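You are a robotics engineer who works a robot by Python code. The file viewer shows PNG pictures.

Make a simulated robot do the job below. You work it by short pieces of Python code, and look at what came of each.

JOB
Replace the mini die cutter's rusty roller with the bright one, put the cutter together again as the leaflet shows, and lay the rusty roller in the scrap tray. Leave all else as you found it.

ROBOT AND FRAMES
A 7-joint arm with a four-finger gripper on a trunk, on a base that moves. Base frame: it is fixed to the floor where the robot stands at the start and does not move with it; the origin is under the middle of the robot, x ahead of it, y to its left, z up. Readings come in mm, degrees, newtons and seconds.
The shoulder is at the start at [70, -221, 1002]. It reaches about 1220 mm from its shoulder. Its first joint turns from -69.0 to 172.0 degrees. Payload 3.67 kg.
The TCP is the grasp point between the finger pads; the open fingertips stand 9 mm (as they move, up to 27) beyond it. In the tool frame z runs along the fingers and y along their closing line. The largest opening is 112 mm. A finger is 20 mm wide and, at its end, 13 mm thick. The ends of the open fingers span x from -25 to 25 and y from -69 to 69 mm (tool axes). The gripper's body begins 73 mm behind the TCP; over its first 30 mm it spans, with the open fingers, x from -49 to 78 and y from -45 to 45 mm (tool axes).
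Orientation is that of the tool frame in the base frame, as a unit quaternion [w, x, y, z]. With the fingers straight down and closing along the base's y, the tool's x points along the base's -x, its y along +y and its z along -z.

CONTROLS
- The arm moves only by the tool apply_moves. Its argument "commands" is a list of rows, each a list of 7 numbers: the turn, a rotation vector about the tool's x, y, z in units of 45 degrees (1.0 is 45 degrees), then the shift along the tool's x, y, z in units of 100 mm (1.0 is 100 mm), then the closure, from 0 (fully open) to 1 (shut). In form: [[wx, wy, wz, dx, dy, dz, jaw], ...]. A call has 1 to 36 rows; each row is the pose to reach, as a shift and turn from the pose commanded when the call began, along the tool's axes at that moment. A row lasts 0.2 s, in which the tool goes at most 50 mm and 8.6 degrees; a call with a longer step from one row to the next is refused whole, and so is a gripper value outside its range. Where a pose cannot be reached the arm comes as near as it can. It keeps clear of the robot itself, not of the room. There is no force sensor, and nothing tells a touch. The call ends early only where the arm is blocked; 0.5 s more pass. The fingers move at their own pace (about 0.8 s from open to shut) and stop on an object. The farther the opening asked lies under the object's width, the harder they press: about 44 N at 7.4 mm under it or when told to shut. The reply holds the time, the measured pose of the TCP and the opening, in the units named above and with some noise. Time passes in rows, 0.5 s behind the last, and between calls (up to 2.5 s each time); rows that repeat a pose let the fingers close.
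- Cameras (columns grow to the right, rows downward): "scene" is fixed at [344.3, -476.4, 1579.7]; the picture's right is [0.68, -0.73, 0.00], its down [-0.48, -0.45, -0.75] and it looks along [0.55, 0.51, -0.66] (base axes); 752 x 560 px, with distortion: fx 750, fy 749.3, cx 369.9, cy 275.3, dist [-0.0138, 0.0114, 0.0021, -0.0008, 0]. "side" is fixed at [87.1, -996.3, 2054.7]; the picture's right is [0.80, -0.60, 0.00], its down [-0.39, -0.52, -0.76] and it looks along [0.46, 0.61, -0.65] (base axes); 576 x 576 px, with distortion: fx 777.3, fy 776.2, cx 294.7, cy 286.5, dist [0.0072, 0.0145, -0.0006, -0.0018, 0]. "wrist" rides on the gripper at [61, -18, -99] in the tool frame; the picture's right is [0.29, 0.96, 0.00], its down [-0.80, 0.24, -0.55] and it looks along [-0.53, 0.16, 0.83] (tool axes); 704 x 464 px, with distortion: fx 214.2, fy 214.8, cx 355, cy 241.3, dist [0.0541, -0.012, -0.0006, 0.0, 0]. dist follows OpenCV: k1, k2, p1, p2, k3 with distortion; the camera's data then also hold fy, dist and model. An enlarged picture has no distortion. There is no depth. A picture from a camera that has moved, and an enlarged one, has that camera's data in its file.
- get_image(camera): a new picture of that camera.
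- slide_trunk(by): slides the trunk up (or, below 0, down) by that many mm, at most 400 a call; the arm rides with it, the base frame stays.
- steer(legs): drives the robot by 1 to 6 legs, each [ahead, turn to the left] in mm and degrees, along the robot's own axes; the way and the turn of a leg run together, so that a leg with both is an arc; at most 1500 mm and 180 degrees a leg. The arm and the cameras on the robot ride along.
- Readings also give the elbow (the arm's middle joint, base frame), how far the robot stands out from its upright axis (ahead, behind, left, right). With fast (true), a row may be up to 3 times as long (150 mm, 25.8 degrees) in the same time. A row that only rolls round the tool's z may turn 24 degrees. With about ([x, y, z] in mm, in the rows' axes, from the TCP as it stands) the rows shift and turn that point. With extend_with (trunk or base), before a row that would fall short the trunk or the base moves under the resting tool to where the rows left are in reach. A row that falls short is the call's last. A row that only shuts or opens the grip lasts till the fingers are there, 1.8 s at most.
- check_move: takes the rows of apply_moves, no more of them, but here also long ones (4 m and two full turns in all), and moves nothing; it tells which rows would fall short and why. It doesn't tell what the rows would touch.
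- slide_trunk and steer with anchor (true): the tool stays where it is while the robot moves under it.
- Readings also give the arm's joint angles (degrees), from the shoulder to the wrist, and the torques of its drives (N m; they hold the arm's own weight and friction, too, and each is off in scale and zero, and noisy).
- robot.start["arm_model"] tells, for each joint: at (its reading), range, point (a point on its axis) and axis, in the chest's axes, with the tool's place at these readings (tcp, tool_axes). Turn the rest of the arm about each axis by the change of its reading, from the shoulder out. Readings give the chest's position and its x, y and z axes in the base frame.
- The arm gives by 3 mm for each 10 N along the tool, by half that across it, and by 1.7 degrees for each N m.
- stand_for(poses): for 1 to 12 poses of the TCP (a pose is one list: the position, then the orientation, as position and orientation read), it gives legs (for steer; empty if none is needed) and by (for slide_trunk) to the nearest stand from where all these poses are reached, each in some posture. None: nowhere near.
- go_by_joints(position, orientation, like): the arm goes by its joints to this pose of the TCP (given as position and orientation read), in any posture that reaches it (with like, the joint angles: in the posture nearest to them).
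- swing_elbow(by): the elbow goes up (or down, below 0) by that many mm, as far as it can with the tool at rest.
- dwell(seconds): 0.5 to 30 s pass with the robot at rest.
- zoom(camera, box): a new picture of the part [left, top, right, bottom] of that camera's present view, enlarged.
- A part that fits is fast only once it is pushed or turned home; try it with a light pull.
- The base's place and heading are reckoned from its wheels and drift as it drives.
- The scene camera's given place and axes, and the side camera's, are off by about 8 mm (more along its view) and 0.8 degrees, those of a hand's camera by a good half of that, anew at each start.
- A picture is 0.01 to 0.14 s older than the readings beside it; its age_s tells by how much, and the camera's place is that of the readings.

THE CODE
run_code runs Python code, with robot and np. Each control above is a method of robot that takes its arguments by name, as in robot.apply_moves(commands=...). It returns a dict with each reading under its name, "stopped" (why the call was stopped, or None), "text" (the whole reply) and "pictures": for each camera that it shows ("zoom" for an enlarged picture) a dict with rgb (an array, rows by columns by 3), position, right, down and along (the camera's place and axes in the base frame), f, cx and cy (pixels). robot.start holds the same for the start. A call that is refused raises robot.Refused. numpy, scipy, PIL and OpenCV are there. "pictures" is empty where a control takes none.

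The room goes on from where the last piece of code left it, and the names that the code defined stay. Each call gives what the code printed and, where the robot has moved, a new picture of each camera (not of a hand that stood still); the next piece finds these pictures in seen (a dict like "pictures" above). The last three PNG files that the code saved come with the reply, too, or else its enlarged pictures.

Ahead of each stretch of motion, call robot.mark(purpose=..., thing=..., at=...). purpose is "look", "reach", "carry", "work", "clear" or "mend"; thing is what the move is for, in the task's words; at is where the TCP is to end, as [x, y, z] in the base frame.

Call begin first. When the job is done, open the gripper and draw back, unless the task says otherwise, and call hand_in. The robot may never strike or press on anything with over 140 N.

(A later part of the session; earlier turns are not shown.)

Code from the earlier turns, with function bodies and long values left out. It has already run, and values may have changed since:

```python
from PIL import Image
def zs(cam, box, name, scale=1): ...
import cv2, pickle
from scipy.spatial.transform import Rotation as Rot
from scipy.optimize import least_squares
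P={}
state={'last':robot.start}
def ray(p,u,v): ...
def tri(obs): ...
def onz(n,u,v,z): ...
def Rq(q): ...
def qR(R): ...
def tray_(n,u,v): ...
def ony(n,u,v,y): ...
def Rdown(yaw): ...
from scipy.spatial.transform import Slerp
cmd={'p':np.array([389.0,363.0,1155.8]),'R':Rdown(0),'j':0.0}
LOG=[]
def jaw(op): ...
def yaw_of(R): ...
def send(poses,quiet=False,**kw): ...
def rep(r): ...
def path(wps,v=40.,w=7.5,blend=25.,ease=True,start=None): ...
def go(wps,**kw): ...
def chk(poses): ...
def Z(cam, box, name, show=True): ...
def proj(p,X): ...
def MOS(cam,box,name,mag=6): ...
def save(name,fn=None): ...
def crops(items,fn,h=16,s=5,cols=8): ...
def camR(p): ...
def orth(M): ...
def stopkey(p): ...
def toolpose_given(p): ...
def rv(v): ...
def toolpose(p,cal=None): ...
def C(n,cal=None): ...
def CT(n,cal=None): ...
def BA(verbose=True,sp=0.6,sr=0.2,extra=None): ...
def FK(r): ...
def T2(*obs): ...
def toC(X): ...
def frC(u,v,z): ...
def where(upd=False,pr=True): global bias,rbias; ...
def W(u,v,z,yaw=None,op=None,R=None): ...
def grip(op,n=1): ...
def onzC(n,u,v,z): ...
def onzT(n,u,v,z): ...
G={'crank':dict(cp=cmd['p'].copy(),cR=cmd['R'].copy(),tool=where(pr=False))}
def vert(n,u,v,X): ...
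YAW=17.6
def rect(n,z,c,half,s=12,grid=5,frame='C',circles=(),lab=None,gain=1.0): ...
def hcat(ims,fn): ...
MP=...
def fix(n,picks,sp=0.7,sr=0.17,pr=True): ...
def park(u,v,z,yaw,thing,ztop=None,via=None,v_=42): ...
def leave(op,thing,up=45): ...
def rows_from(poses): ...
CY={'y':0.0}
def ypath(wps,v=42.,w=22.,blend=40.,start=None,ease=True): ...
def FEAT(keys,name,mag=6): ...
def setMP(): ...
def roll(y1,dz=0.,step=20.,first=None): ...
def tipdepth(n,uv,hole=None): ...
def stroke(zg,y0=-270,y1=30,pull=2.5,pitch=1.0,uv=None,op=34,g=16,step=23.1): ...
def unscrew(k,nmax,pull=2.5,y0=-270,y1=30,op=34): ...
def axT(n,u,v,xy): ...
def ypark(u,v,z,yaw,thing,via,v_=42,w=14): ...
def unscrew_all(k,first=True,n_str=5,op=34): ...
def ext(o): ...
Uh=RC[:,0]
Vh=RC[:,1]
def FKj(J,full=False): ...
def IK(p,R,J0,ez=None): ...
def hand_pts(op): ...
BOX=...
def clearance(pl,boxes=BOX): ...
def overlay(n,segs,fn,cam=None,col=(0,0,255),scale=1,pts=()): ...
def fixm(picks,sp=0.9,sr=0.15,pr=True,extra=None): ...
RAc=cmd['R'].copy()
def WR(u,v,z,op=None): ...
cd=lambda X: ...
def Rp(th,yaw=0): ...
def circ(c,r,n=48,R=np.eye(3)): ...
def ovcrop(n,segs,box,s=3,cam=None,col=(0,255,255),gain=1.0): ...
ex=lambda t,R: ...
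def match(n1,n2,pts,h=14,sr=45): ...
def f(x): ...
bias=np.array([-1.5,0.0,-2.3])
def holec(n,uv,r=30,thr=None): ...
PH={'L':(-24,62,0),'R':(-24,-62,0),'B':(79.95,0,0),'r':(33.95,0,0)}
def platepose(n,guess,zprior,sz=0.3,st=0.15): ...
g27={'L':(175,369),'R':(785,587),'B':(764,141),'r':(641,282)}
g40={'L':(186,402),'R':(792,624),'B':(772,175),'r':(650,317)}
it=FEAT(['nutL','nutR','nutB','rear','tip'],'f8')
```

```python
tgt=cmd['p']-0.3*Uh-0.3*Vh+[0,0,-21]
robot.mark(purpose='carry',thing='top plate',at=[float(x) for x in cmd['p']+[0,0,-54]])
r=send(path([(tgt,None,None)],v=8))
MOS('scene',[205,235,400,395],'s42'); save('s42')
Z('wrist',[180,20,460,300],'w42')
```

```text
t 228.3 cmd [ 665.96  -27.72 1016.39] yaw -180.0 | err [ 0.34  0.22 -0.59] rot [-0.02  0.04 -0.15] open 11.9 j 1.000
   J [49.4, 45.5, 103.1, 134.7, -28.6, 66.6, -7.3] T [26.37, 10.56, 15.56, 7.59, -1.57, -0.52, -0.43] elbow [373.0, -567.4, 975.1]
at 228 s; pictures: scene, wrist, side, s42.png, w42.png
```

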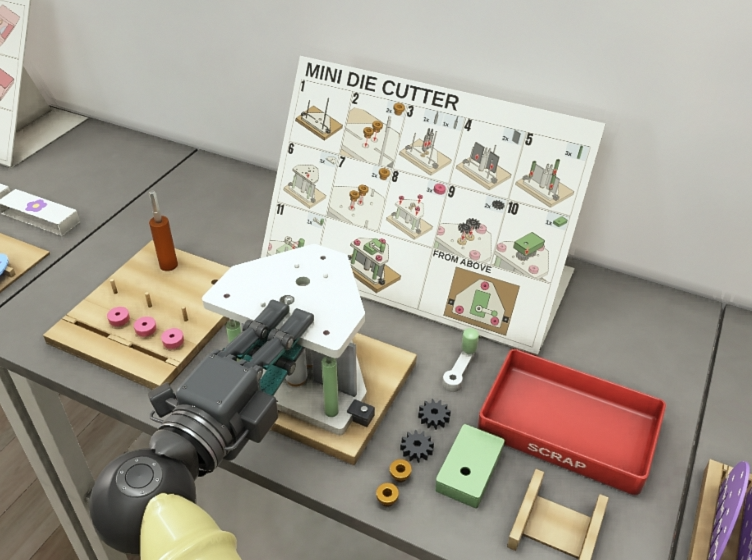

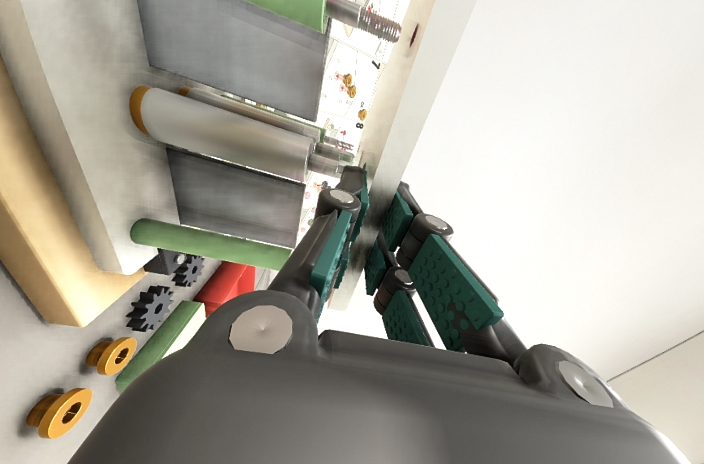

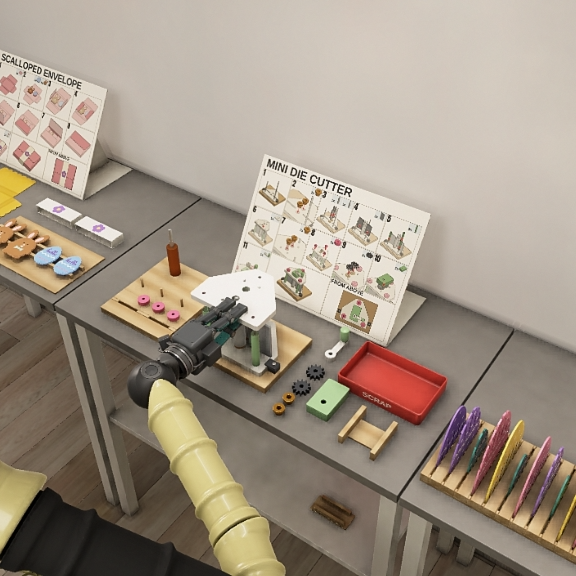

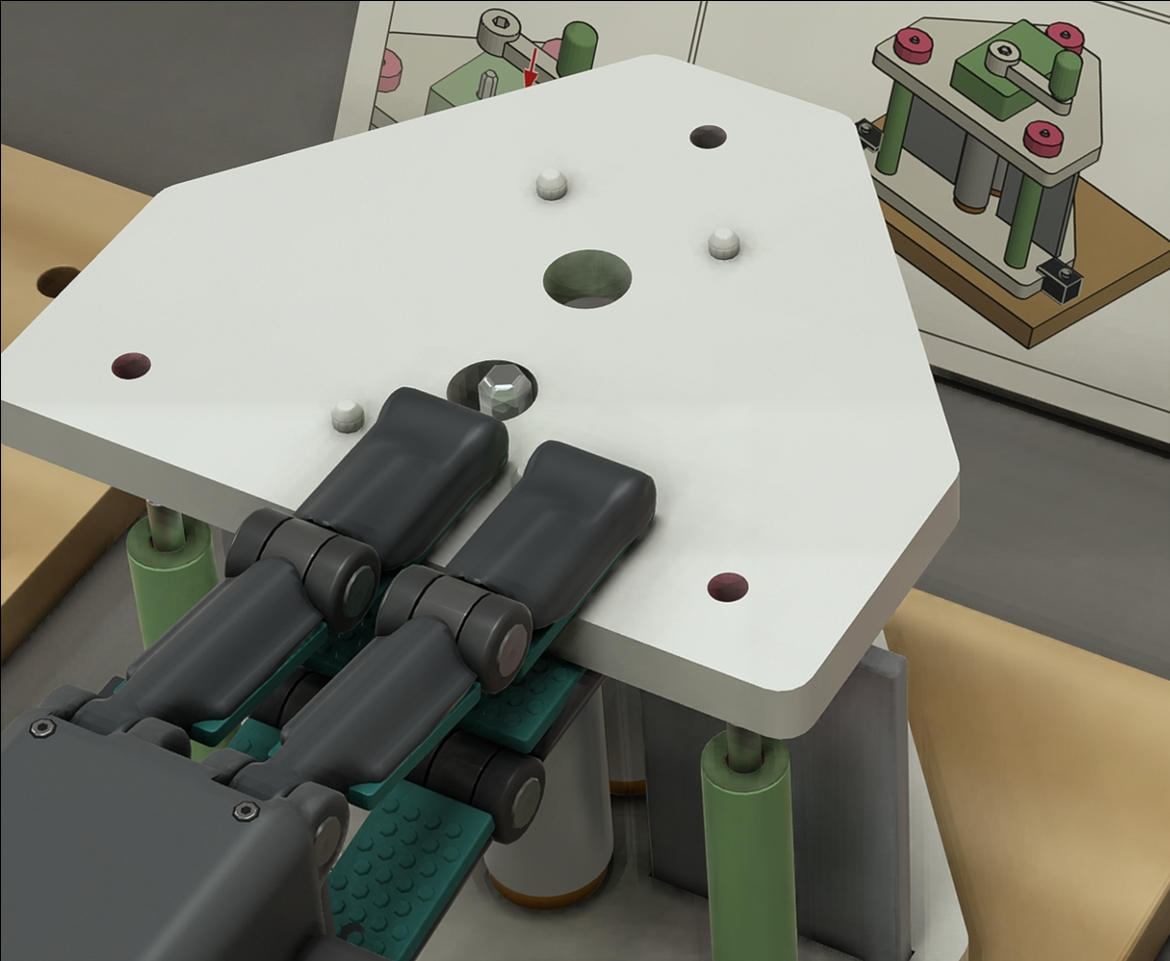

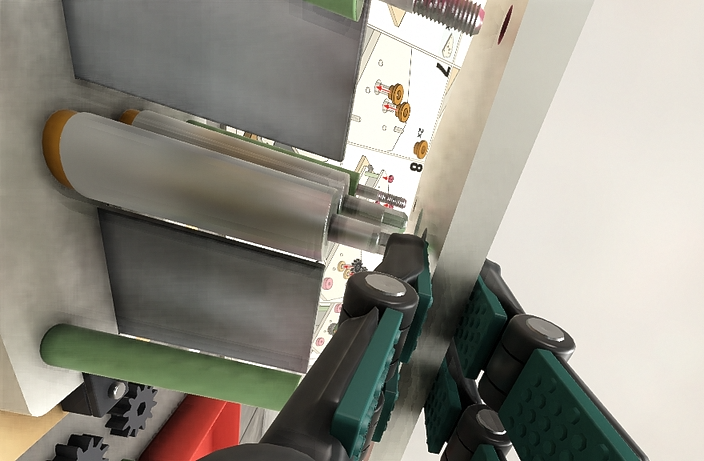

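```python
g42={'L':(131,365),'R':(727,587),'B':(708,137),'r':(587,278)}
x=platepose('s42',g42,1018.5,sz=5,st=2)
x=platepose('s42',g42,1018.5,sz=0.5,st=0.3)
Z('wrist',[345,0,462,77],'w42a')
MOS('side',[185,262,285,335],'d42'); save('d42')
print('tip pred',proj(C('s42'),MP['tip']))
```

```text
s42 plate top pose [  -0.66    1.5  1019.27    0.23    0.01    0.06] res [ 0.   0.   0.   0.   0.   0.1 -0.1 -0.2  0.2  0.1  0. ] 
  hole offsets {'L': array([  -0.72,    1.48, 1019.52]), 'R': array([  -0.59,    1.48, 1019.03]), 'B': array([  -0.66,    1.59, 1019.25])}
s42 plate top pose [  -0.29    1.75 1018.85    0.24   -0.02    0.06] res [ 0.6  0.1 -0.3 -0.1 -0.2  0.1 -0.2 -0.1  0.7  0.8 -0.1] 
  hole offsets {'L': array([  -0.35,    1.73, 1019.1 ]), 'R': array([  -0.22,    1.73, 1018.59]), 'B': array([  -0.29,    1.84, 1018.87])}
tip pred [[499.34 374.82]]
at 228 s; pictures: w42a.png, d42.png
```

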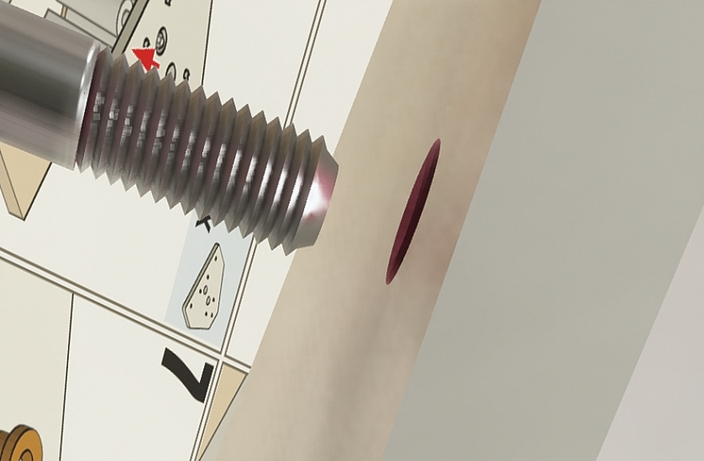

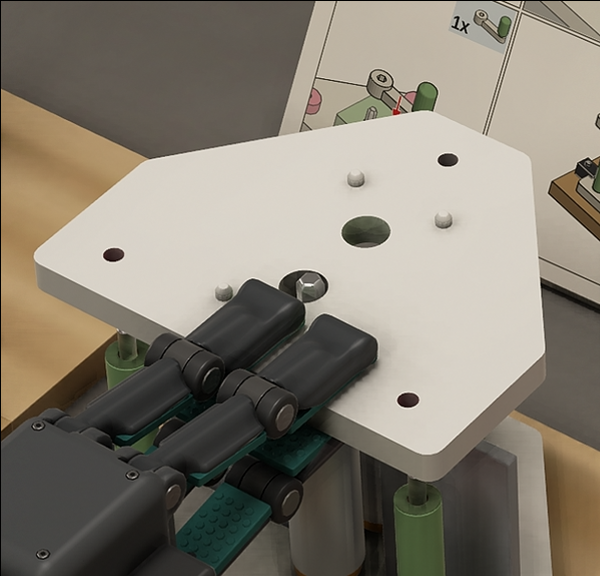

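```python
r=send(path([(cmd['p']+0.5*Uh-1.6*Vh+[0,0,-2.0],None,None)],v=3))
MOS('scene',[205,235,400,395],'s43')
x=platepose('s43',{k:(v[0]+4,v[1]+10) for k,v in g42.items()},1017,sz=5,st=2)
Z('wrist',[345,0,462,77],'w43a')
```

```text
t 228.9 cmd [ 666.93  -29.09 1014.39] yaw -180.0 | err [-1.53  0.29 -1.19] rot [-0.02  0.04 -0.15] open 11.9 j 1.000
   J [49.4, 45.6, 103.1, 134.4, -28.8, 66.3, -7.1] T [26.34, 10.71, 15.32, 7.48, -1.67, -0.5, -0.43] elbow [372.5, -565.9, 973.9]
s43 plate top pose [   0.28   -0.01 1017.15    0.25    0.02    0.06] res [ 0.   0.  -0.   0.  -0.   0.1  0.  -0.2  0.   0.1  0. ] 
  hole offsets {'L': array([   0.21,   -0.04, 1017.43]), 'R': array([   0.35,   -0.03, 1016.88]), 'B': array([   0.28,    0.08, 1017.12])}
at 229 s; pictures: scene, wrist, side, w43a.png
```

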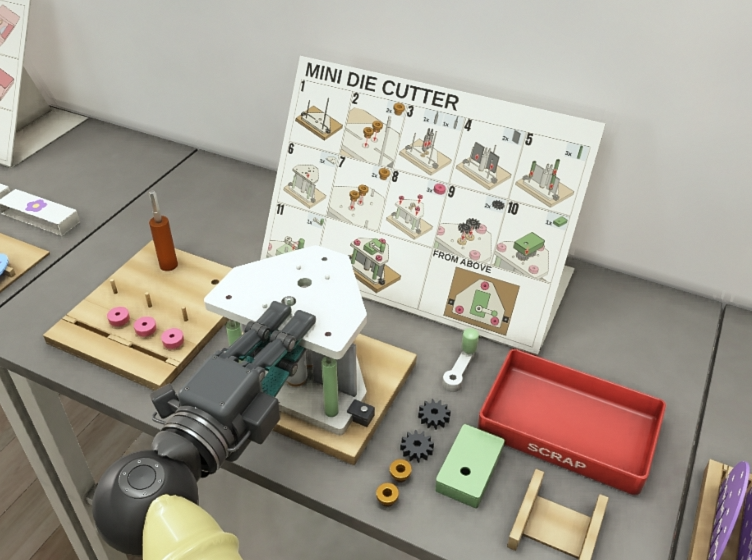

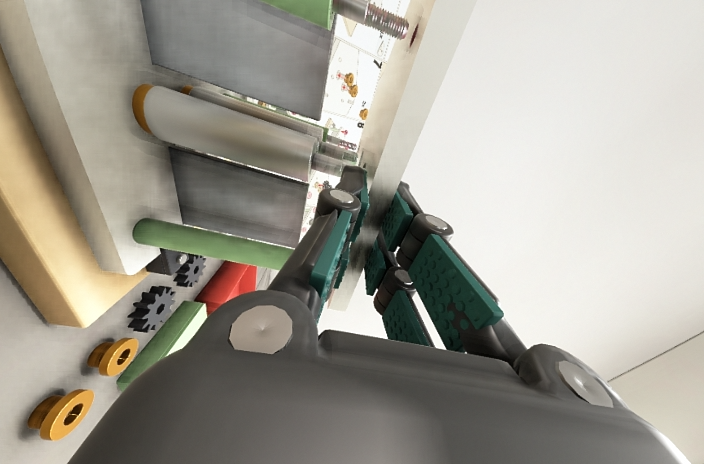

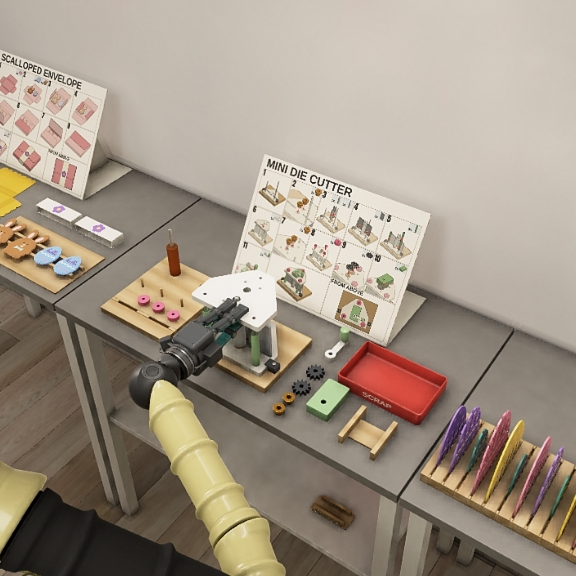

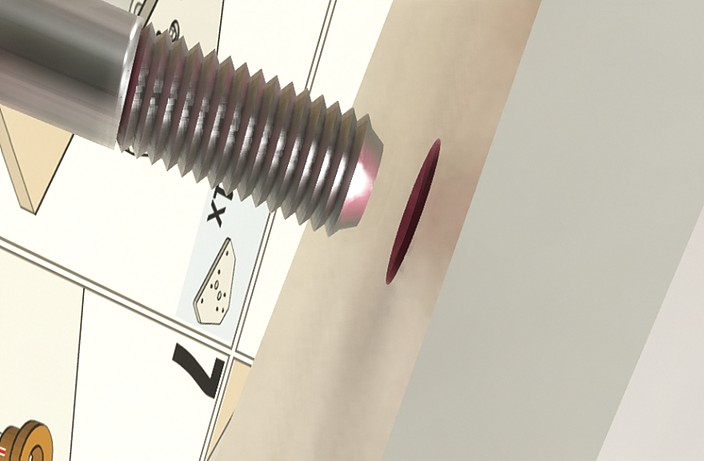

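```python
r=send(path([(cmd['p']+[0,0,-9.0],None,None)],v=4))
MOS('scene',[205,240,400,400],'s44'); save('s44')
x=platepose('s44',{k:(v[0]+4,v[1]+18) for k,v in g42.items()},1008,sz=5,st=2)
Z('wrist',[345,0,462,77],'w44a')
```

```text
t 230.0 cmd [ 666.93  -29.09 1005.39] yaw -180.0 | err [-0.23  0.39 -1.19] rot [-0.02  0.04 -0.15] open 11.9 j 1.000
   J [48.8, 45.6, 102.5, 133.9, -30.1, 66.0, -6.4] T [26.32, 9.91, 15.23, 7.41, -1.55, -0.43, -0.48] elbow [368.6, -570.2, 970.9]
s44 plate top pose [   0.09   -0.1  1008.25    0.23    0.02    0.04] res [-0.   0.  -0.   0.  -0.   0.1  0.1 -0.1  0.1  0.1  0. ] 
  hole offsets {'L': array([   0.04,   -0.12, 1008.51]), 'R': array([   0.14,   -0.11, 1008.01]), 'B': array([   0.09,   -0.04, 1008.23])}
at 230 s; pictures: scene, wrist, side, s44.png, w44a.png
```

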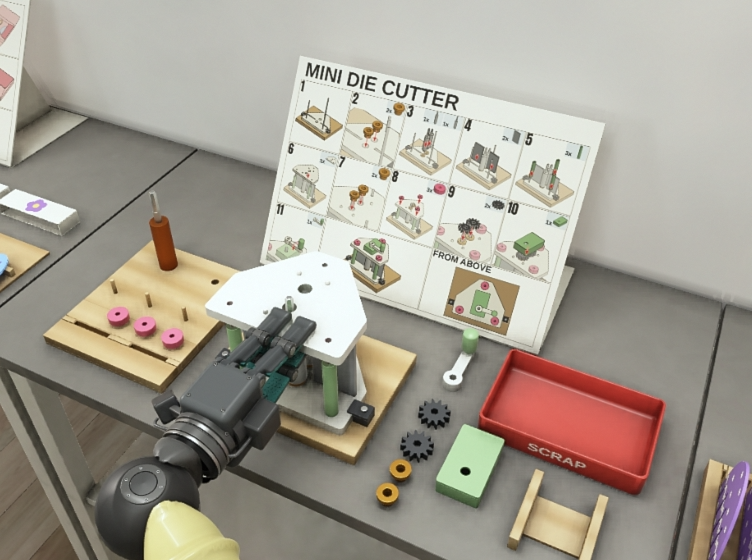

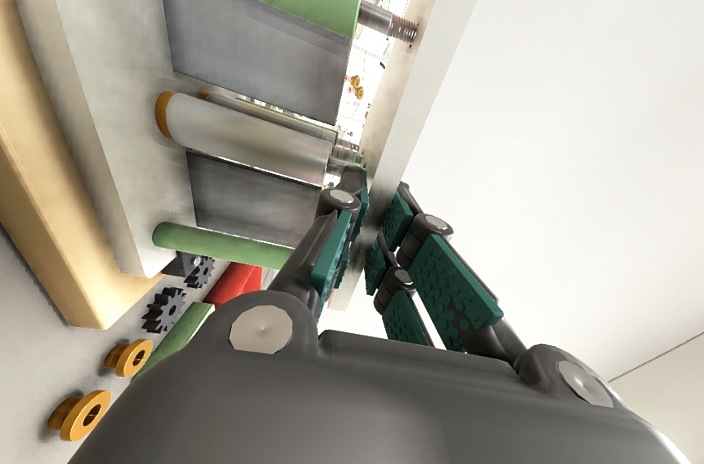

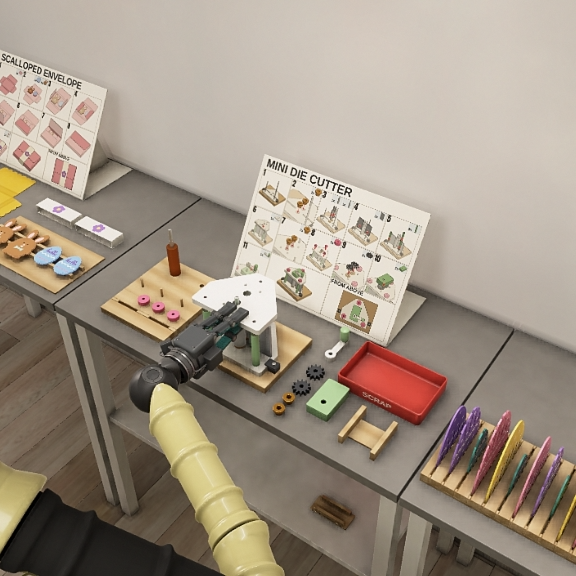

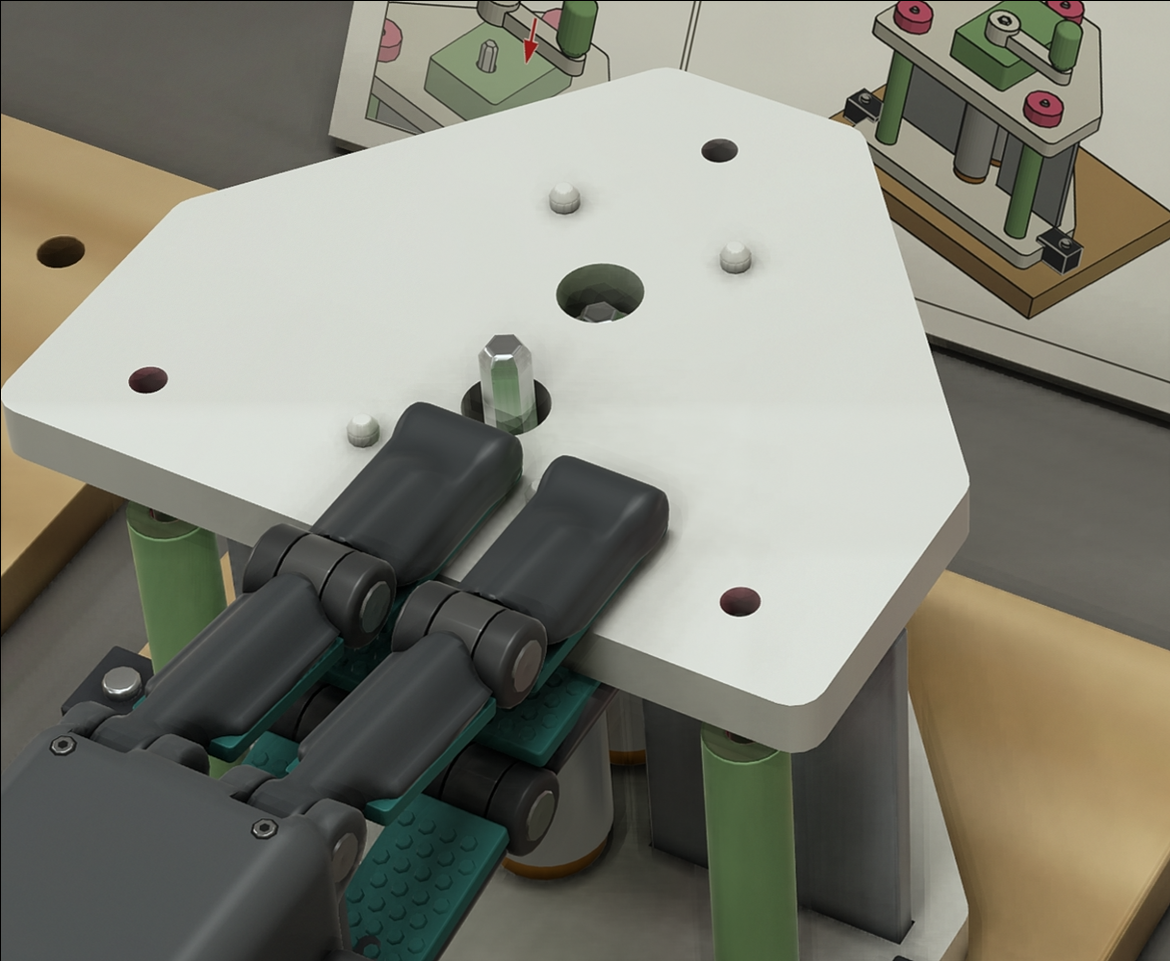

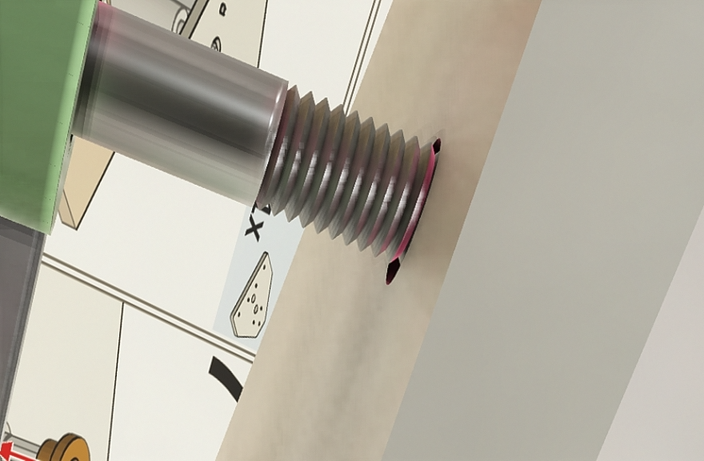

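```python
r=send(path([(cmd['p']+[0,0,-22.0],None,None)],v=7))
MOS('scene',[205,255,400,410],'s45'); save('s45')
Z('wrist',[300,0,480,200],'w45a')
print(toC(cmd['p']))
```

```text
t 231.3 cmd [666.93 -29.09 983.39] yaw -180.0 | err [-0.03  1.59 -1.09] rot [-0.02  0.04 -0.15] open 11.9 j 1.000
   J [46.9, 45.3, 102.2, 132.4, -32.7, 64.8, -5.2] T [25.96, 11.05, 15.25, 8.54, -1.55, -0.26, -0.52] elbow [360.7, -565.4, 959.8]
[-39.8  -18.89 983.39]
at 231 s; pictures: scene, wrist, side, s45.png, w45a.png
```

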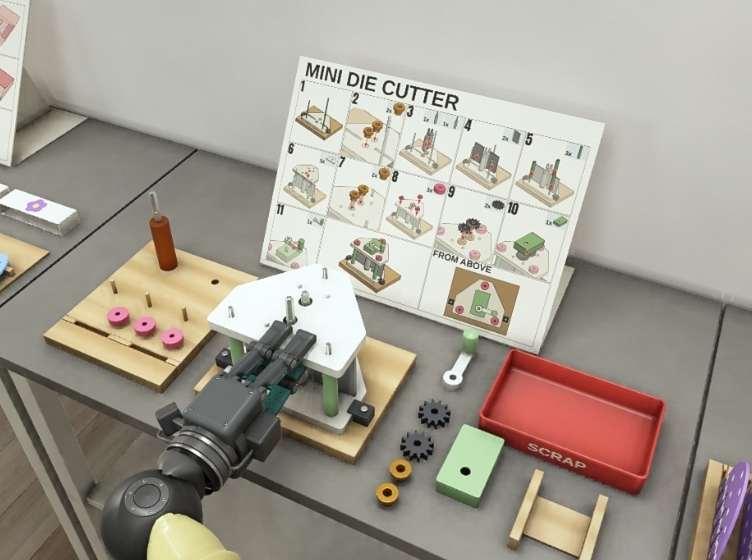

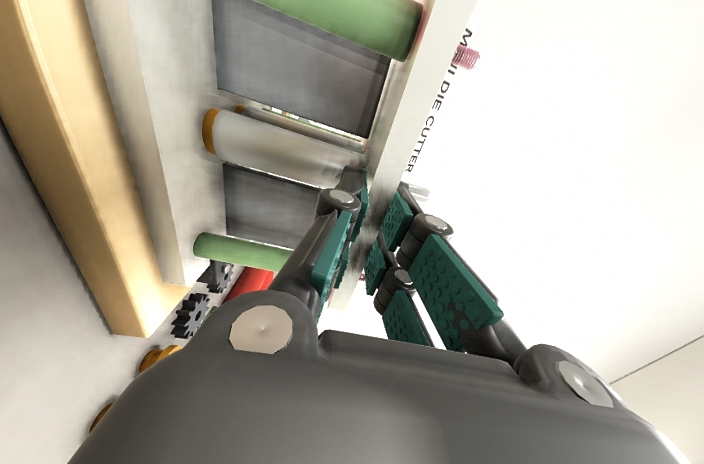

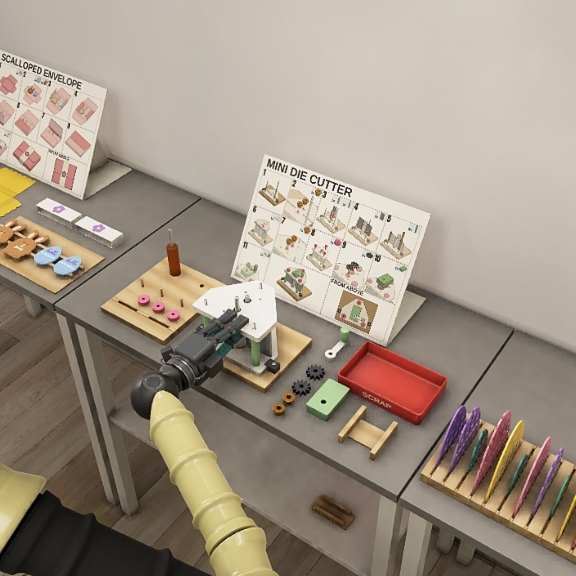

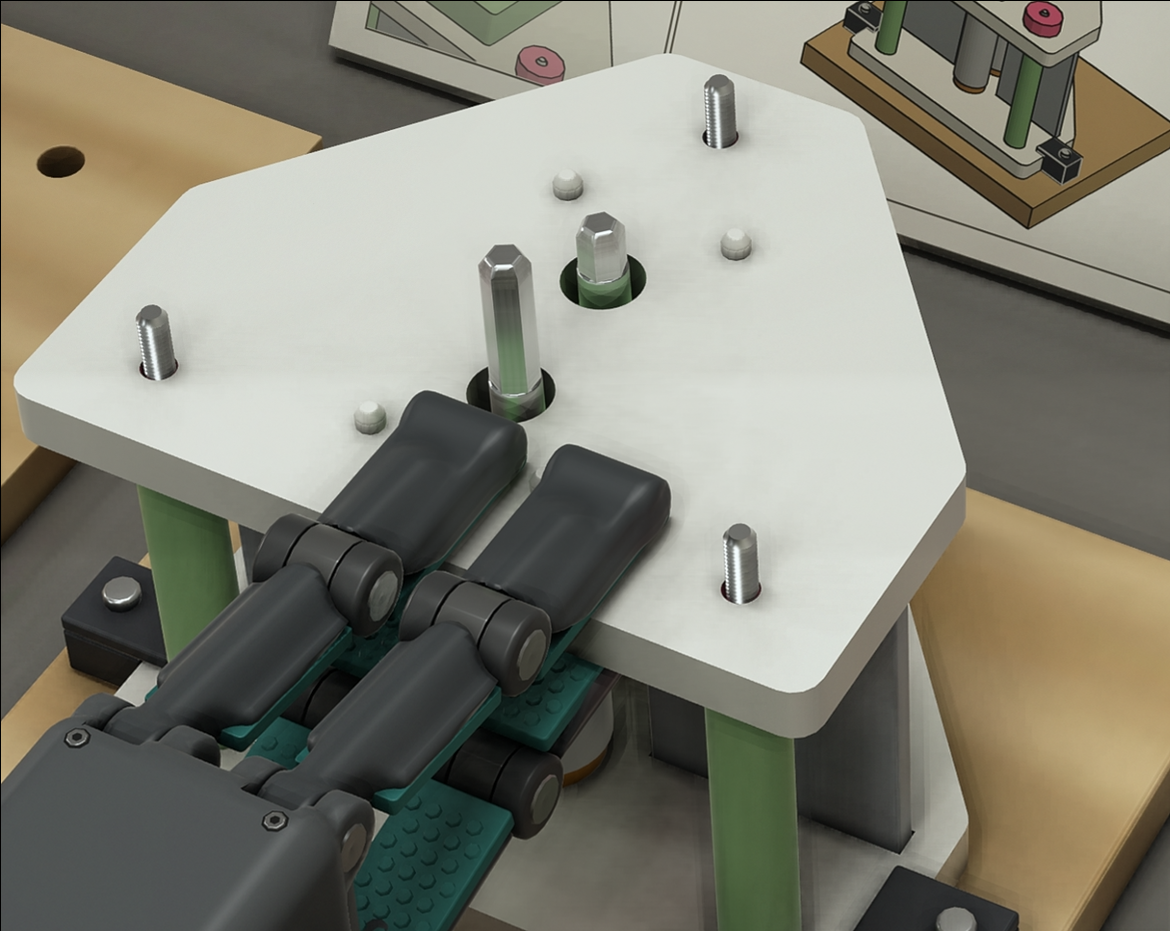

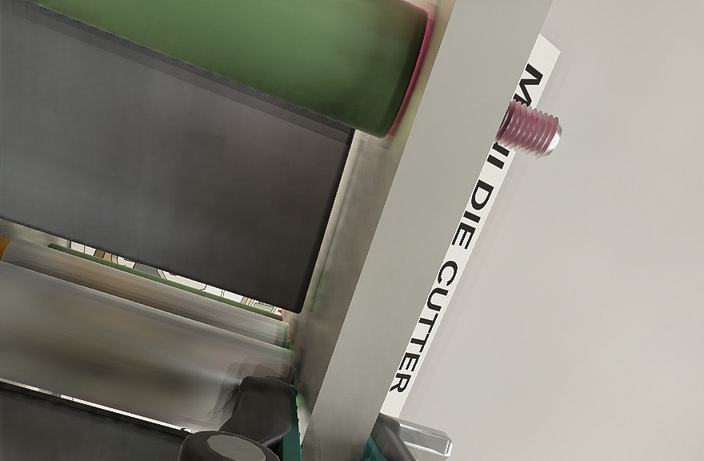

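```python
pts=[(370,417),(567,184),(735,244),(660,58),(20,385),(860,120)]
for ref in ['s22','s25']:
    if ref in P:
        m=match('s45',ref,pts,h=20)
        print(ref,np.round(np.array(pts)+[P[ref]['cx']-P['s45']['cx'],P[ref]['cy']-P['s45']['cy']]-m[:,:2],1).tolist(),m[:,2].round(2))
print([ (j['range']) for j in robot.start['arm_model']['joints']] if 'joints' in robot.start['arm_model'] else robot.start['arm_model'])
for i,l in enumerate(LOG):
    if i>len(LOG)-45: print(i,toC(l['cp']).round(0),np.round(l['cR'][:,2],2),l['r'].get('joints') or l['r'].get('joint_angles'),l['r'].get('elbow'))
```

```text
s22 [[-4.2, -4.4], [-3.4, -4.0], [-3.4, -3.2], [0.9, -4.7], [0.0, -3.7], [-3.0, -2.0]] [0.95 0.99 0.98 0.98 0.91 1.  ]
s25 [[-4.3, -4.2], [-3.6, -4.1], [-3.7, -3.3], [0.9, -4.8], [0.0, -3.5], [-3.0, -2.0]] [0.98 0.99 0.99 0.98 0.9  1.  ]
{'at': [123.52, -9.56, 105.36, 89.18, 123.21, 98.05, -74.25], 'range': [[-66.0, 170.0], [-23.0, 147.0], [-147.0, 147.0], [2.0, 144.0], [-164.0, 164.0], [-115.0, 115.0], [-172.0, 172.0]], 'point': [[69.8, -136.2, 0.1], [69.8, -221.5, 0.1], [198.1, -195.6, 85.1], [487.1, -100.3, 288.2], [476.1, 51.7, 329.5], [388.6, 362.8, 375.3], [388.6, 362.8, 320.3]], 'axis': [[0.0, -1.0, 0.0], [0.5524, 0.0, -0.8336], [0.822, 0.1661, 0.5447], [-0.496, -0.2612, 0.8281], [-0.268, 0.9532, 0.1401], [-0.9627, -0.2706, -0.0006], [0.0006, 0.0003, -1.0]], 'slides': [False, False, False, False, False, False, False], 'tcp': [388.7, 362.8, 153.8], 'tool_axes': [[-1.0, 0.0008, -0.0006], [0.0008, 1.0, 0.0003], [0.0006, 0.0003, -1.0]]}
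37 [ -8. 221. 945.] [ 0.  0. -1.] None [536.6, -257.2, 1238.0]
38 [  81.   -0. 1020.] [ 0. -0. -1.] None [431.3, -288.8, 1371.5]
39 [  81.   -0. 1021.] [ 0.  0. -1.] None [537.2, -384.0, 1175.8]
40 [  81.   -0. 1021.] [ 0.  0. -1.] None [535.0, -385.1, 1173.8]
41 [  81.   -0. 1022.] [ 0.  0. -1.] None [535.0, -389.5, 1170.5]
42 [  81.   -0. 1023.] [ 0.  0. -1.] None [534.9, -384.0, 1171.5]
43 [  81.   -0. 1026.] [ 0.  0. -1.] None [536.2, -384.7, 1170.7]
44 [  81.   -0. 1040.] [ 0.  0. -1.] None [533.0, -383.1, 1179.9]
45 [ -8. 177. 908.] [ 0.  0. -1.] None [529.7, -288.1, 1242.4]
46 [ -8. 177. 948.] [ 0.  0. -1.] None [519.1, -290.8, 1256.7]
47 [  18.   -0. 1054.] [ 0.  0. -1.] None [509.3, -421.4, 1199.1]
48 [  18.   -1. 1014.] [ 0.  0. -1.] None [514.5, -428.5, 1186.6]
49 [  18.   -1. 1034.] [ 0.  0. -1.] None [506.5, -425.1, 1194.7]
50 [  18.   -1. 1070.] [ 0.  0. -1.] None [504.4, -419.4, 1207.4]
51 [ -65. -162.  897.] [ 0.  0. -1.] None [429.6, -584.8, 1105.5]
52 [ -65. -162.  898.] [ 0.  0. -1.] None [431.5, -583.7, 1106.7]
53 [-77.  -0. 983.] [ 0.95  0.3  -0.  ] None [350.6, -566.6, 950.0]
54 [-41. -19. 983.] [0.95 0.3  0.  ] None [359.0, -566.4, 960.3]
55 [-41. -19. 983.] [0.95 0.3  0.  ] None [359.0, -566.4, 960.3]
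56 [-41. -19. 995.] [0.95 0.3  0.  ] None [362.6, -569.3, 968.5]
57 [ -41.  -19. 1043.] [0.95 0.3  0.  ] None [377.4, -568.9, 990.7]
58 [-107. -362.  897.] [0.95 0.3  0.  ] None [164.6, -719.7, 1107.4]
59 [-107. -362.  889.] [0.95 0.3  0.  ] None [163.9, -719.0, 1100.2]
60 [-107. -362.  889.] [0.95 0.3  0.  ] None [163.9, -719.0, 1100.2]
61 [-145. -362.  889.] [0.95 0.3  0.  ] None [144.1, -728.3, 1126.7]
62 [  -1.   -1. 1029.] [ 0.83  0.26 -0.5 ] None [422.9, -498.9, 951.8]
63 [  -1.   -1. 1029.] [ 0.83  0.26 -0.5 ] None [422.8, -490.9, 953.7]
64 [  -1.   -1. 1055.] [ 0.83  0.26 -0.5 ] None [433.0, -489.8, 965.0]
65 [ 111.  279. 1030.] [ 0.83  0.26 -0.5 ] None [520.3, -205.4, 961.3]
66 [ 110.  280. 1010.] [ 0.83  0.26 -0.5 ] None [517.0, -206.2, 950.2]
67 [ 110.  199. 1010.] [ 0.83  0.26 -0.5 ] None [511.1, -282.1, 947.9]
68 [ 110.  199. 1010.] [ 0.83  0.26 -0.5 ] None [511.1, -282.1, 947.9]
69 [ 110.  199. 1034.] [ 0.83  0.26 -0.5 ] None [516.8, -276.3, 956.4]
70 [  -1.   -1. 1046.] [ 0.83  0.26 -0.5 ] None [433.2, -487.1, 963.2]
71 [  -1.   -1. 1027.] [ 0.83  0.26 -0.5 ] None [423.2, -498.6, 955.6]
72 [ -30.   -1. 1041.] [ 0.83  0.26 -0.5 ] None [419.5, -503.8, 955.5]
73 [-143. -362.  890.] [0.95 0.3  0.  ] None [142.6, -727.5, 1128.3]
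74 [-104. -360.  890.] [0.95 0.3  0.  ] None [170.0, -718.0, 1104.9]
75 [-104. -360.  890.] [0.95 0.3  0.  ] None [170.0, -718.0, 1104.9]
76 [ -40.  -17. 1037.] [0.95 0.3  0.  ] None [376.6, -563.8, 979.8]
77 [ -40.  -17. 1016.] [0.95 0.3  0.  ] None [373.0, -567.4, 975.1]
78 [ -40.  -19. 1014.] [0.95 0.3  0.  ] None [372.5, -565.9, 973.9]
79 [ -40.  -19. 1005.] [0.95 0.3  0.  ] None [368.6, -570.2, 970.9]
80 [-40. -19. 983.] [0.95 0.3  0.  ] None [360.7, -565.4, 959.8]
at 231 s; pictures: none, as the robot has not moved
```

```python
MOS('scene',[365,385,490,515],'s46')
im=rect('s46',875,(-66,-162),(36,22),s=14,circles=[(-66.4-17,-162,11.75),(-66.4+17,-162,11.75),(-66.4-17,-162,5.15),(-66.4+17,-162,5.15)])
MOS('side',[260,350,345,420],'d46')
im2=rect('d46',875,(-66,-162),(36,22),s=14,circles=[(-66.4-17,-162,11.75),(-66.4+17,-162,11.75),(-66.4-17,-162,5.15),(-66.4+17,-162,5.15)])
hcat([im,im2],'c.png')
print(G['bush']); print(toC(G['bush']['park'][0]),toC(G['bush']['cp']))
for i in (47,48,50,51,52): print(i,LOG[i]['r']['joint angles'],LOG[i]['r']['opening'],toC(LOG[i]['cp']),toC(LOG[i]['r']['position']))
print(BOX)
print([k for k in P if k.startswith('w')][-40:])
```

```text
{'cp': array([ 716.68,    5.29, 1013.87]), 'cR': array([[-0.95, -0.3 ,  0.  ],
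       [-0.3 ,  0.95,  0.  ],
       [-0.  ,  0.  , -1.  ]]), 'park': (array([ 686.02, -173.12,  897.9 ]), array([[-0.95, -0.3 ,  0.  ],
       [-0.3 ,  0.95,  0.  ],
       [-0.  ,  0.  , -1.  ]]))}
[ -65.15 -161.96  897.9 ] [  18.02   -1.16 1013.87]
47 [114.3, 26.6, 88.0, 93.8, 112.6, 97.3, -129.5] 34.2 [  17.89   -0.49 1053.5 ] [  17.81   -0.56 1051.8 ]
48 [112.5, 27.5, 86.6, 96.2, 110.7, 94.8, -128.6] 24.2 [  18.02   -1.16 1013.87] [  16.12   -1.28 1015.1 ]
50 [115.4, 26.5, 88.1, 92.8, 113.5, 98.1, -130.0] 24.2 [  18.02   -1.16 1069.87] [  17.75   -2.75 1069.1 ]
51 [107.0, 47.8, 82.4, 110.8, 102.4, 90.7, -135.4] 24.2 [ -65.15 -161.96  896.6 ] [ -66.98 -162.71  898.  ]
52 [107.0, 47.9, 82.4, 111.0, 102.4, 90.6, -135.2] 32.8 [ -65.15 -161.96  897.9 ] [ -66.78 -161.73  896.4 ]
{'cutter': ((-42, -85, 860), (98, 85, 1004)), 'shaft': ((-6, -6, 1000), (6, 6, 1024)), 'table': ((-116, -900, 800), (500, 900, 860)), 'board': ((-59, -110, 860), (112, 110, 897)), 'newroller': ((100, 188, 860), (124, 212, 1005))}
['w1', 'wrist0', 'w2', 'w3', 'w4', 'w5', 'w6', 'w7', 'w8', 'w9', 'w10', 'w11', 'w12', 'w13', 'w14', 'w15', 'w16', 'w17', 'w18', 'w19', 'w20', 'w21', 'w22', 'w23', 'w24', 'w25', 'w26', 'w41', 'w42', 'w42a', 'w43a', 'w44a', 'w45a']
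at 231 s; pictures: c.png
```

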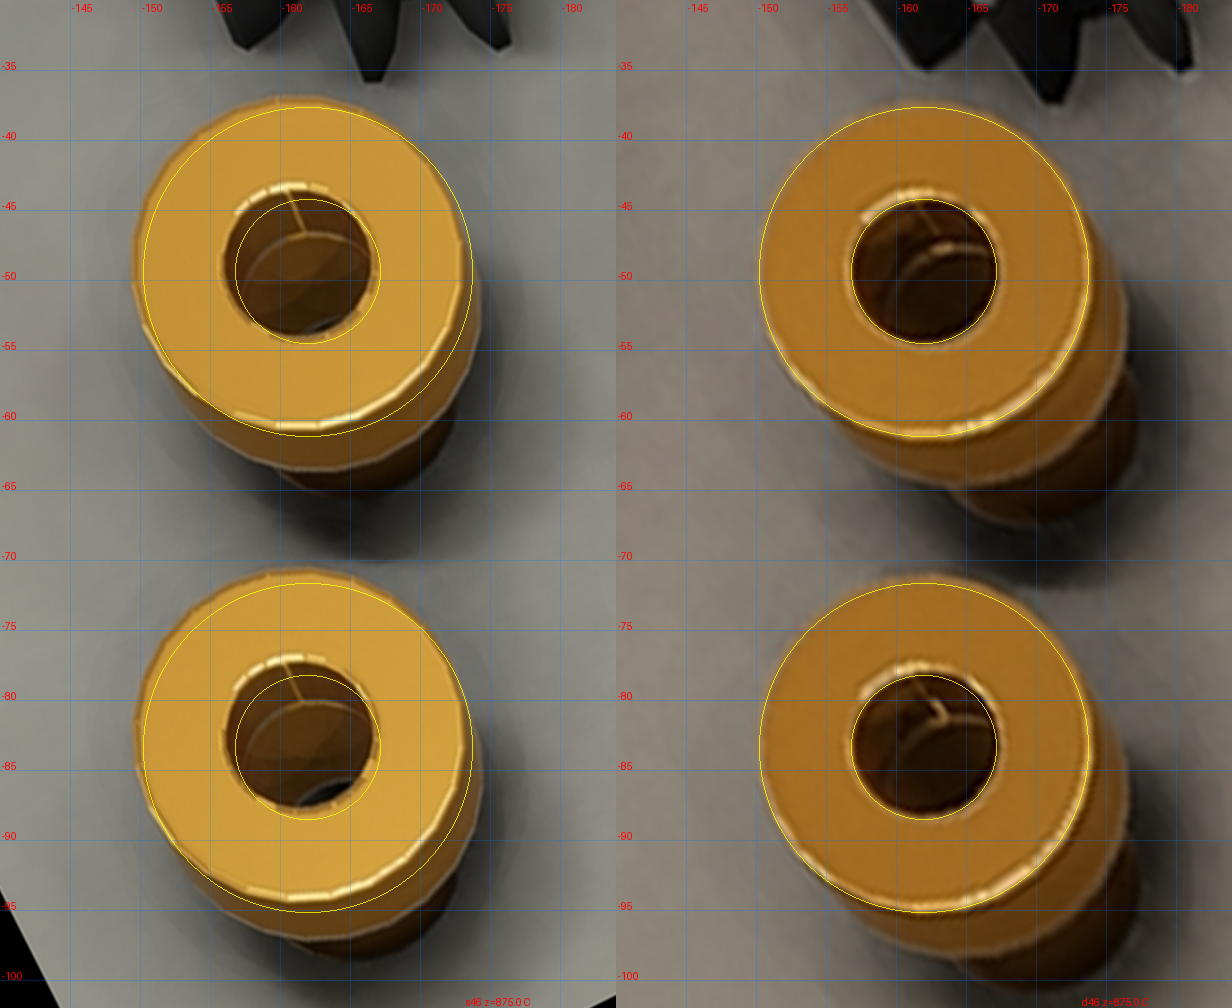

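```python
BOX['oldroller']=((100,268,860),(125,292,1005)); BOX.pop('newroller',None)
c=toC(cmd['p']+bias)
pl0=grip(27)
p1=path([(cmd['p']-42*Uh,None,None)],v=22,start=pl0[0],ease=False)
p2=path([(cmd['p']-52*Uh+[0,0,25],None,None),W(-75,-100,1120,op=30,R=Slerp([0,1],Rot.from_matrix([RAc,Rdown(YAW)]))(0.65).as_matrix()),W(-65.7,-161.7,1165,0,33)],v=42,w=11,blend=40,start=p1[-1])
pl=pl0+p1+p2
print(len(pl),clearance(p2)); print(chk(pl))
```

```text
16 {'cutter': (20.3, 2), 'shaft': (57.9, 0), 'table': (106.9, 0), 'board': (77.6, 0), 'oldroller': (308.8, 0)}
every row is in reach
at 231 s; pictures: scene, wrist, side
```

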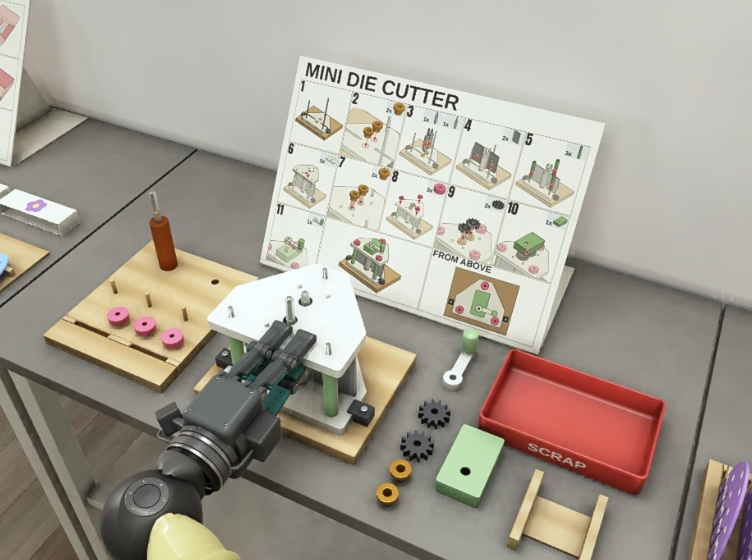

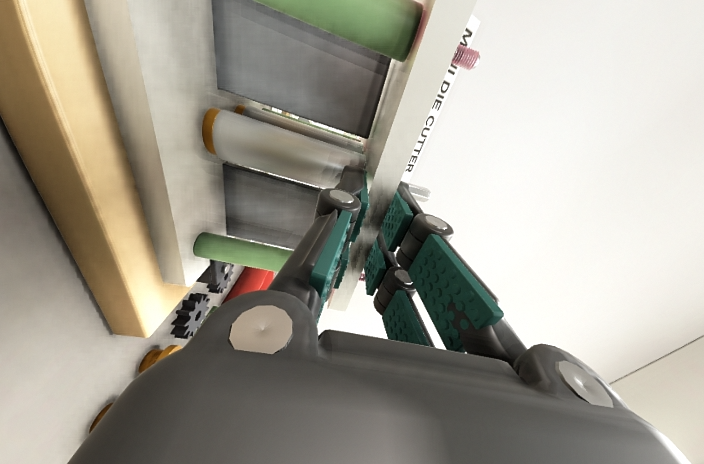

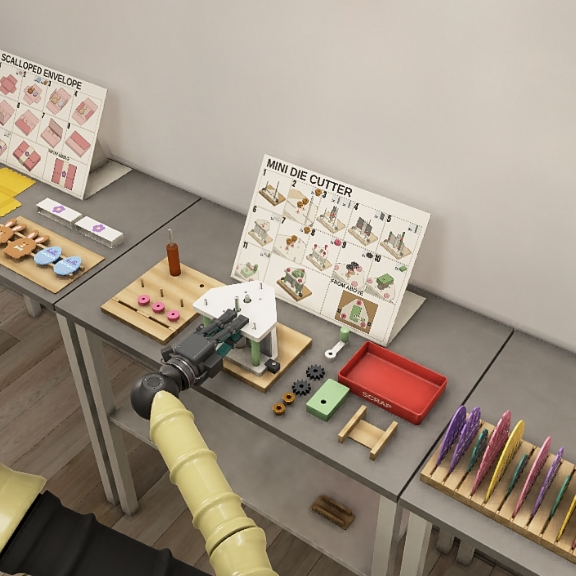

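```python
robot.mark(purpose='clear',thing='top plate',at=[float(x) for x in p1[-1][0]])
r=send(pl0+p1)
robot.mark(purpose='reach',thing='upper bushes',at=[float(x) for x in frC(-65.7,-161.7,898)])
r=send(p2,fast=True)
if not r['stopped']:
    r=robot.slide_trunk(by=-220); state['last']=r; cmd['p']=cmd['p']+[0,0,-220]; print(r['stopped']); rep(r)
    CY['y']=0
    for k in range(3): where()
Z('wrist',[270,70,500,280],'w47')
```

```text
t 232.6 cmd [626.89 -41.79 983.39] yaw -180.0 | err [-1.49  0.59 -2.19] rot [ 0.14  0.12 -0.1 ] open 26.9 j 0.759
   J [44.3, 47.9, 101.6, 137.2, -35.1, 66.9, -5.6] T [22.72, 12.17, 12.82, 7.88, -1.3, -0.43, -0.5] elbow [337.4, -582.9, 961.6]
t 235.8 cmd [ 686.92 -173.05 1167.3 ] yaw 17.6 | err [-1.82 -1.05 -2.1 ] rot [ 0.1   0.13 -0.11] open 33.1 j 0.705
   J [106.9, 47.4, 87.6, 109.2, 104.3, 95.7, -135.2] T [34.99, -4.19, 18.23, -8.3, 0.18, -0.12, -0.51] elbow [433.9, -579.9, 1328.9]
None
t 239.0 cmd [ 686.92 -173.05  947.3 ] yaw 17.6 | err [-1.62 -1.05 -0.7 ] rot [ 0.11  0.02 -0.22] open 33.1 j 0.705
   J [106.6, 47.3, 88.3, 109.1, 104.2, 96.2, -135.0] T [34.7, -4.18, 18.16, -7.92, 0.17, -0.3, -0.46] elbow [435.6, -579.5, 1104.6]
   tool C [ -64.77 -161.48  946.46] yawC -0.04 tilt [-0.07  0.13] | dev [-0.69  0.49 -0.84] [ 0.1   0.11 -0.04]
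   tool C [ -64.77 -161.48  946.46] yawC -0.04 tilt [-0.07  0.13] | dev [-0.69  0.49 -0.84] [ 0.1   0.11 -0.04]
   tool C [ -64.77 -161.48  946.46] yawC -0.04 tilt [-0.07  0.13] | dev [-0.69  0.49 -0.84] [ 0.1   0.11 -0.04]
at 239 s; pictures: scene, wrist, side, w47.png
```

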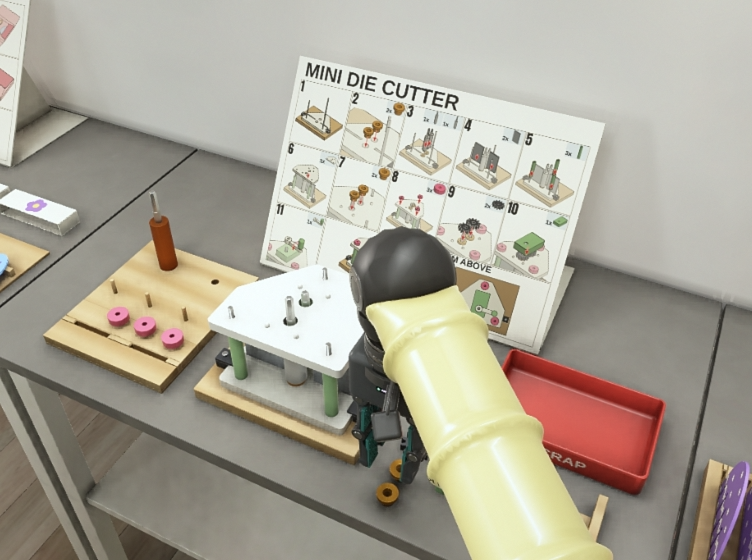

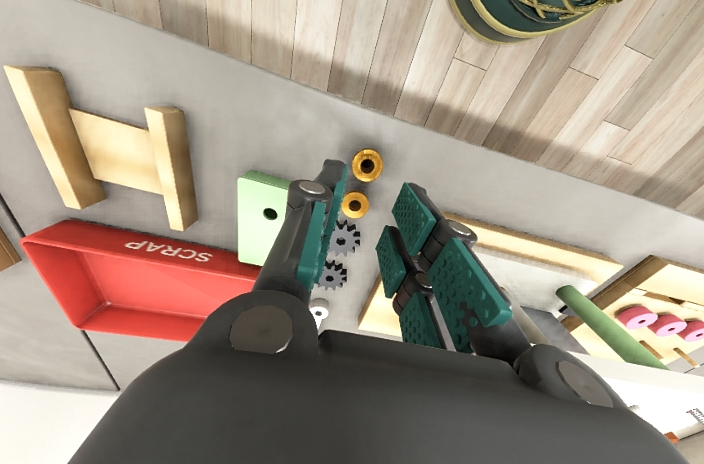

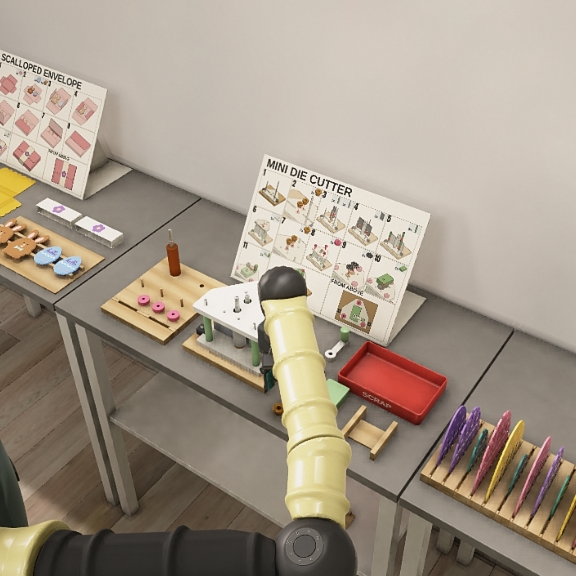

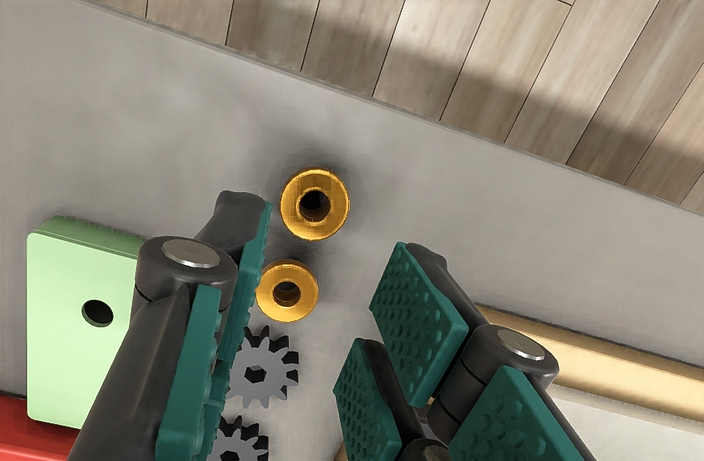

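```python
Z('wrist',[420,0,660,100],'w47b',False); Z('side',[0,380,200,576],'d47b',False)
hcat([Image.fromarray(P['w47b']['rgb']),Image.fromarray(P['d47b']['rgb'])],'a.png')
MOS('wrist',[310,130,420,240],'w48')
t,R=toolpose(P['w48']); print(toC(t))
zt=946.5-875
im=rect('w48',zt,(0,0),(36,22),s=14,frame='T',circles=[(-16.8,0,11.75),(16.8,0,11.75),(-16.8,0,5.15),(16.8,0,5.15)])
im.save('c.png')
MOS('scene',[205,255,370,385],'s47'); save('s47')
pts=[(352,405),(548,178),(713,236),(640,55),(20,375)]
m=match('s47','s25',pts,h=20)
print(np.round(np.array(pts)+[P['s25']['cx']-P['s47']['cx'],P['s25']['cy']-P['s47']['cy']]-m[:,:2],1).tolist(),m[:,2].round(2))
```

```text
[ -64.77 -161.48  946.46]
[[-2.1, 0.2], [-1.8, -0.1], [-1.8, -0.0], [-1.1, -0.1], [0.0, -2.1]] [0.98 1.   0.99 1.   0.98]
at 239 s; pictures: a.png, c.png, s47.png
```

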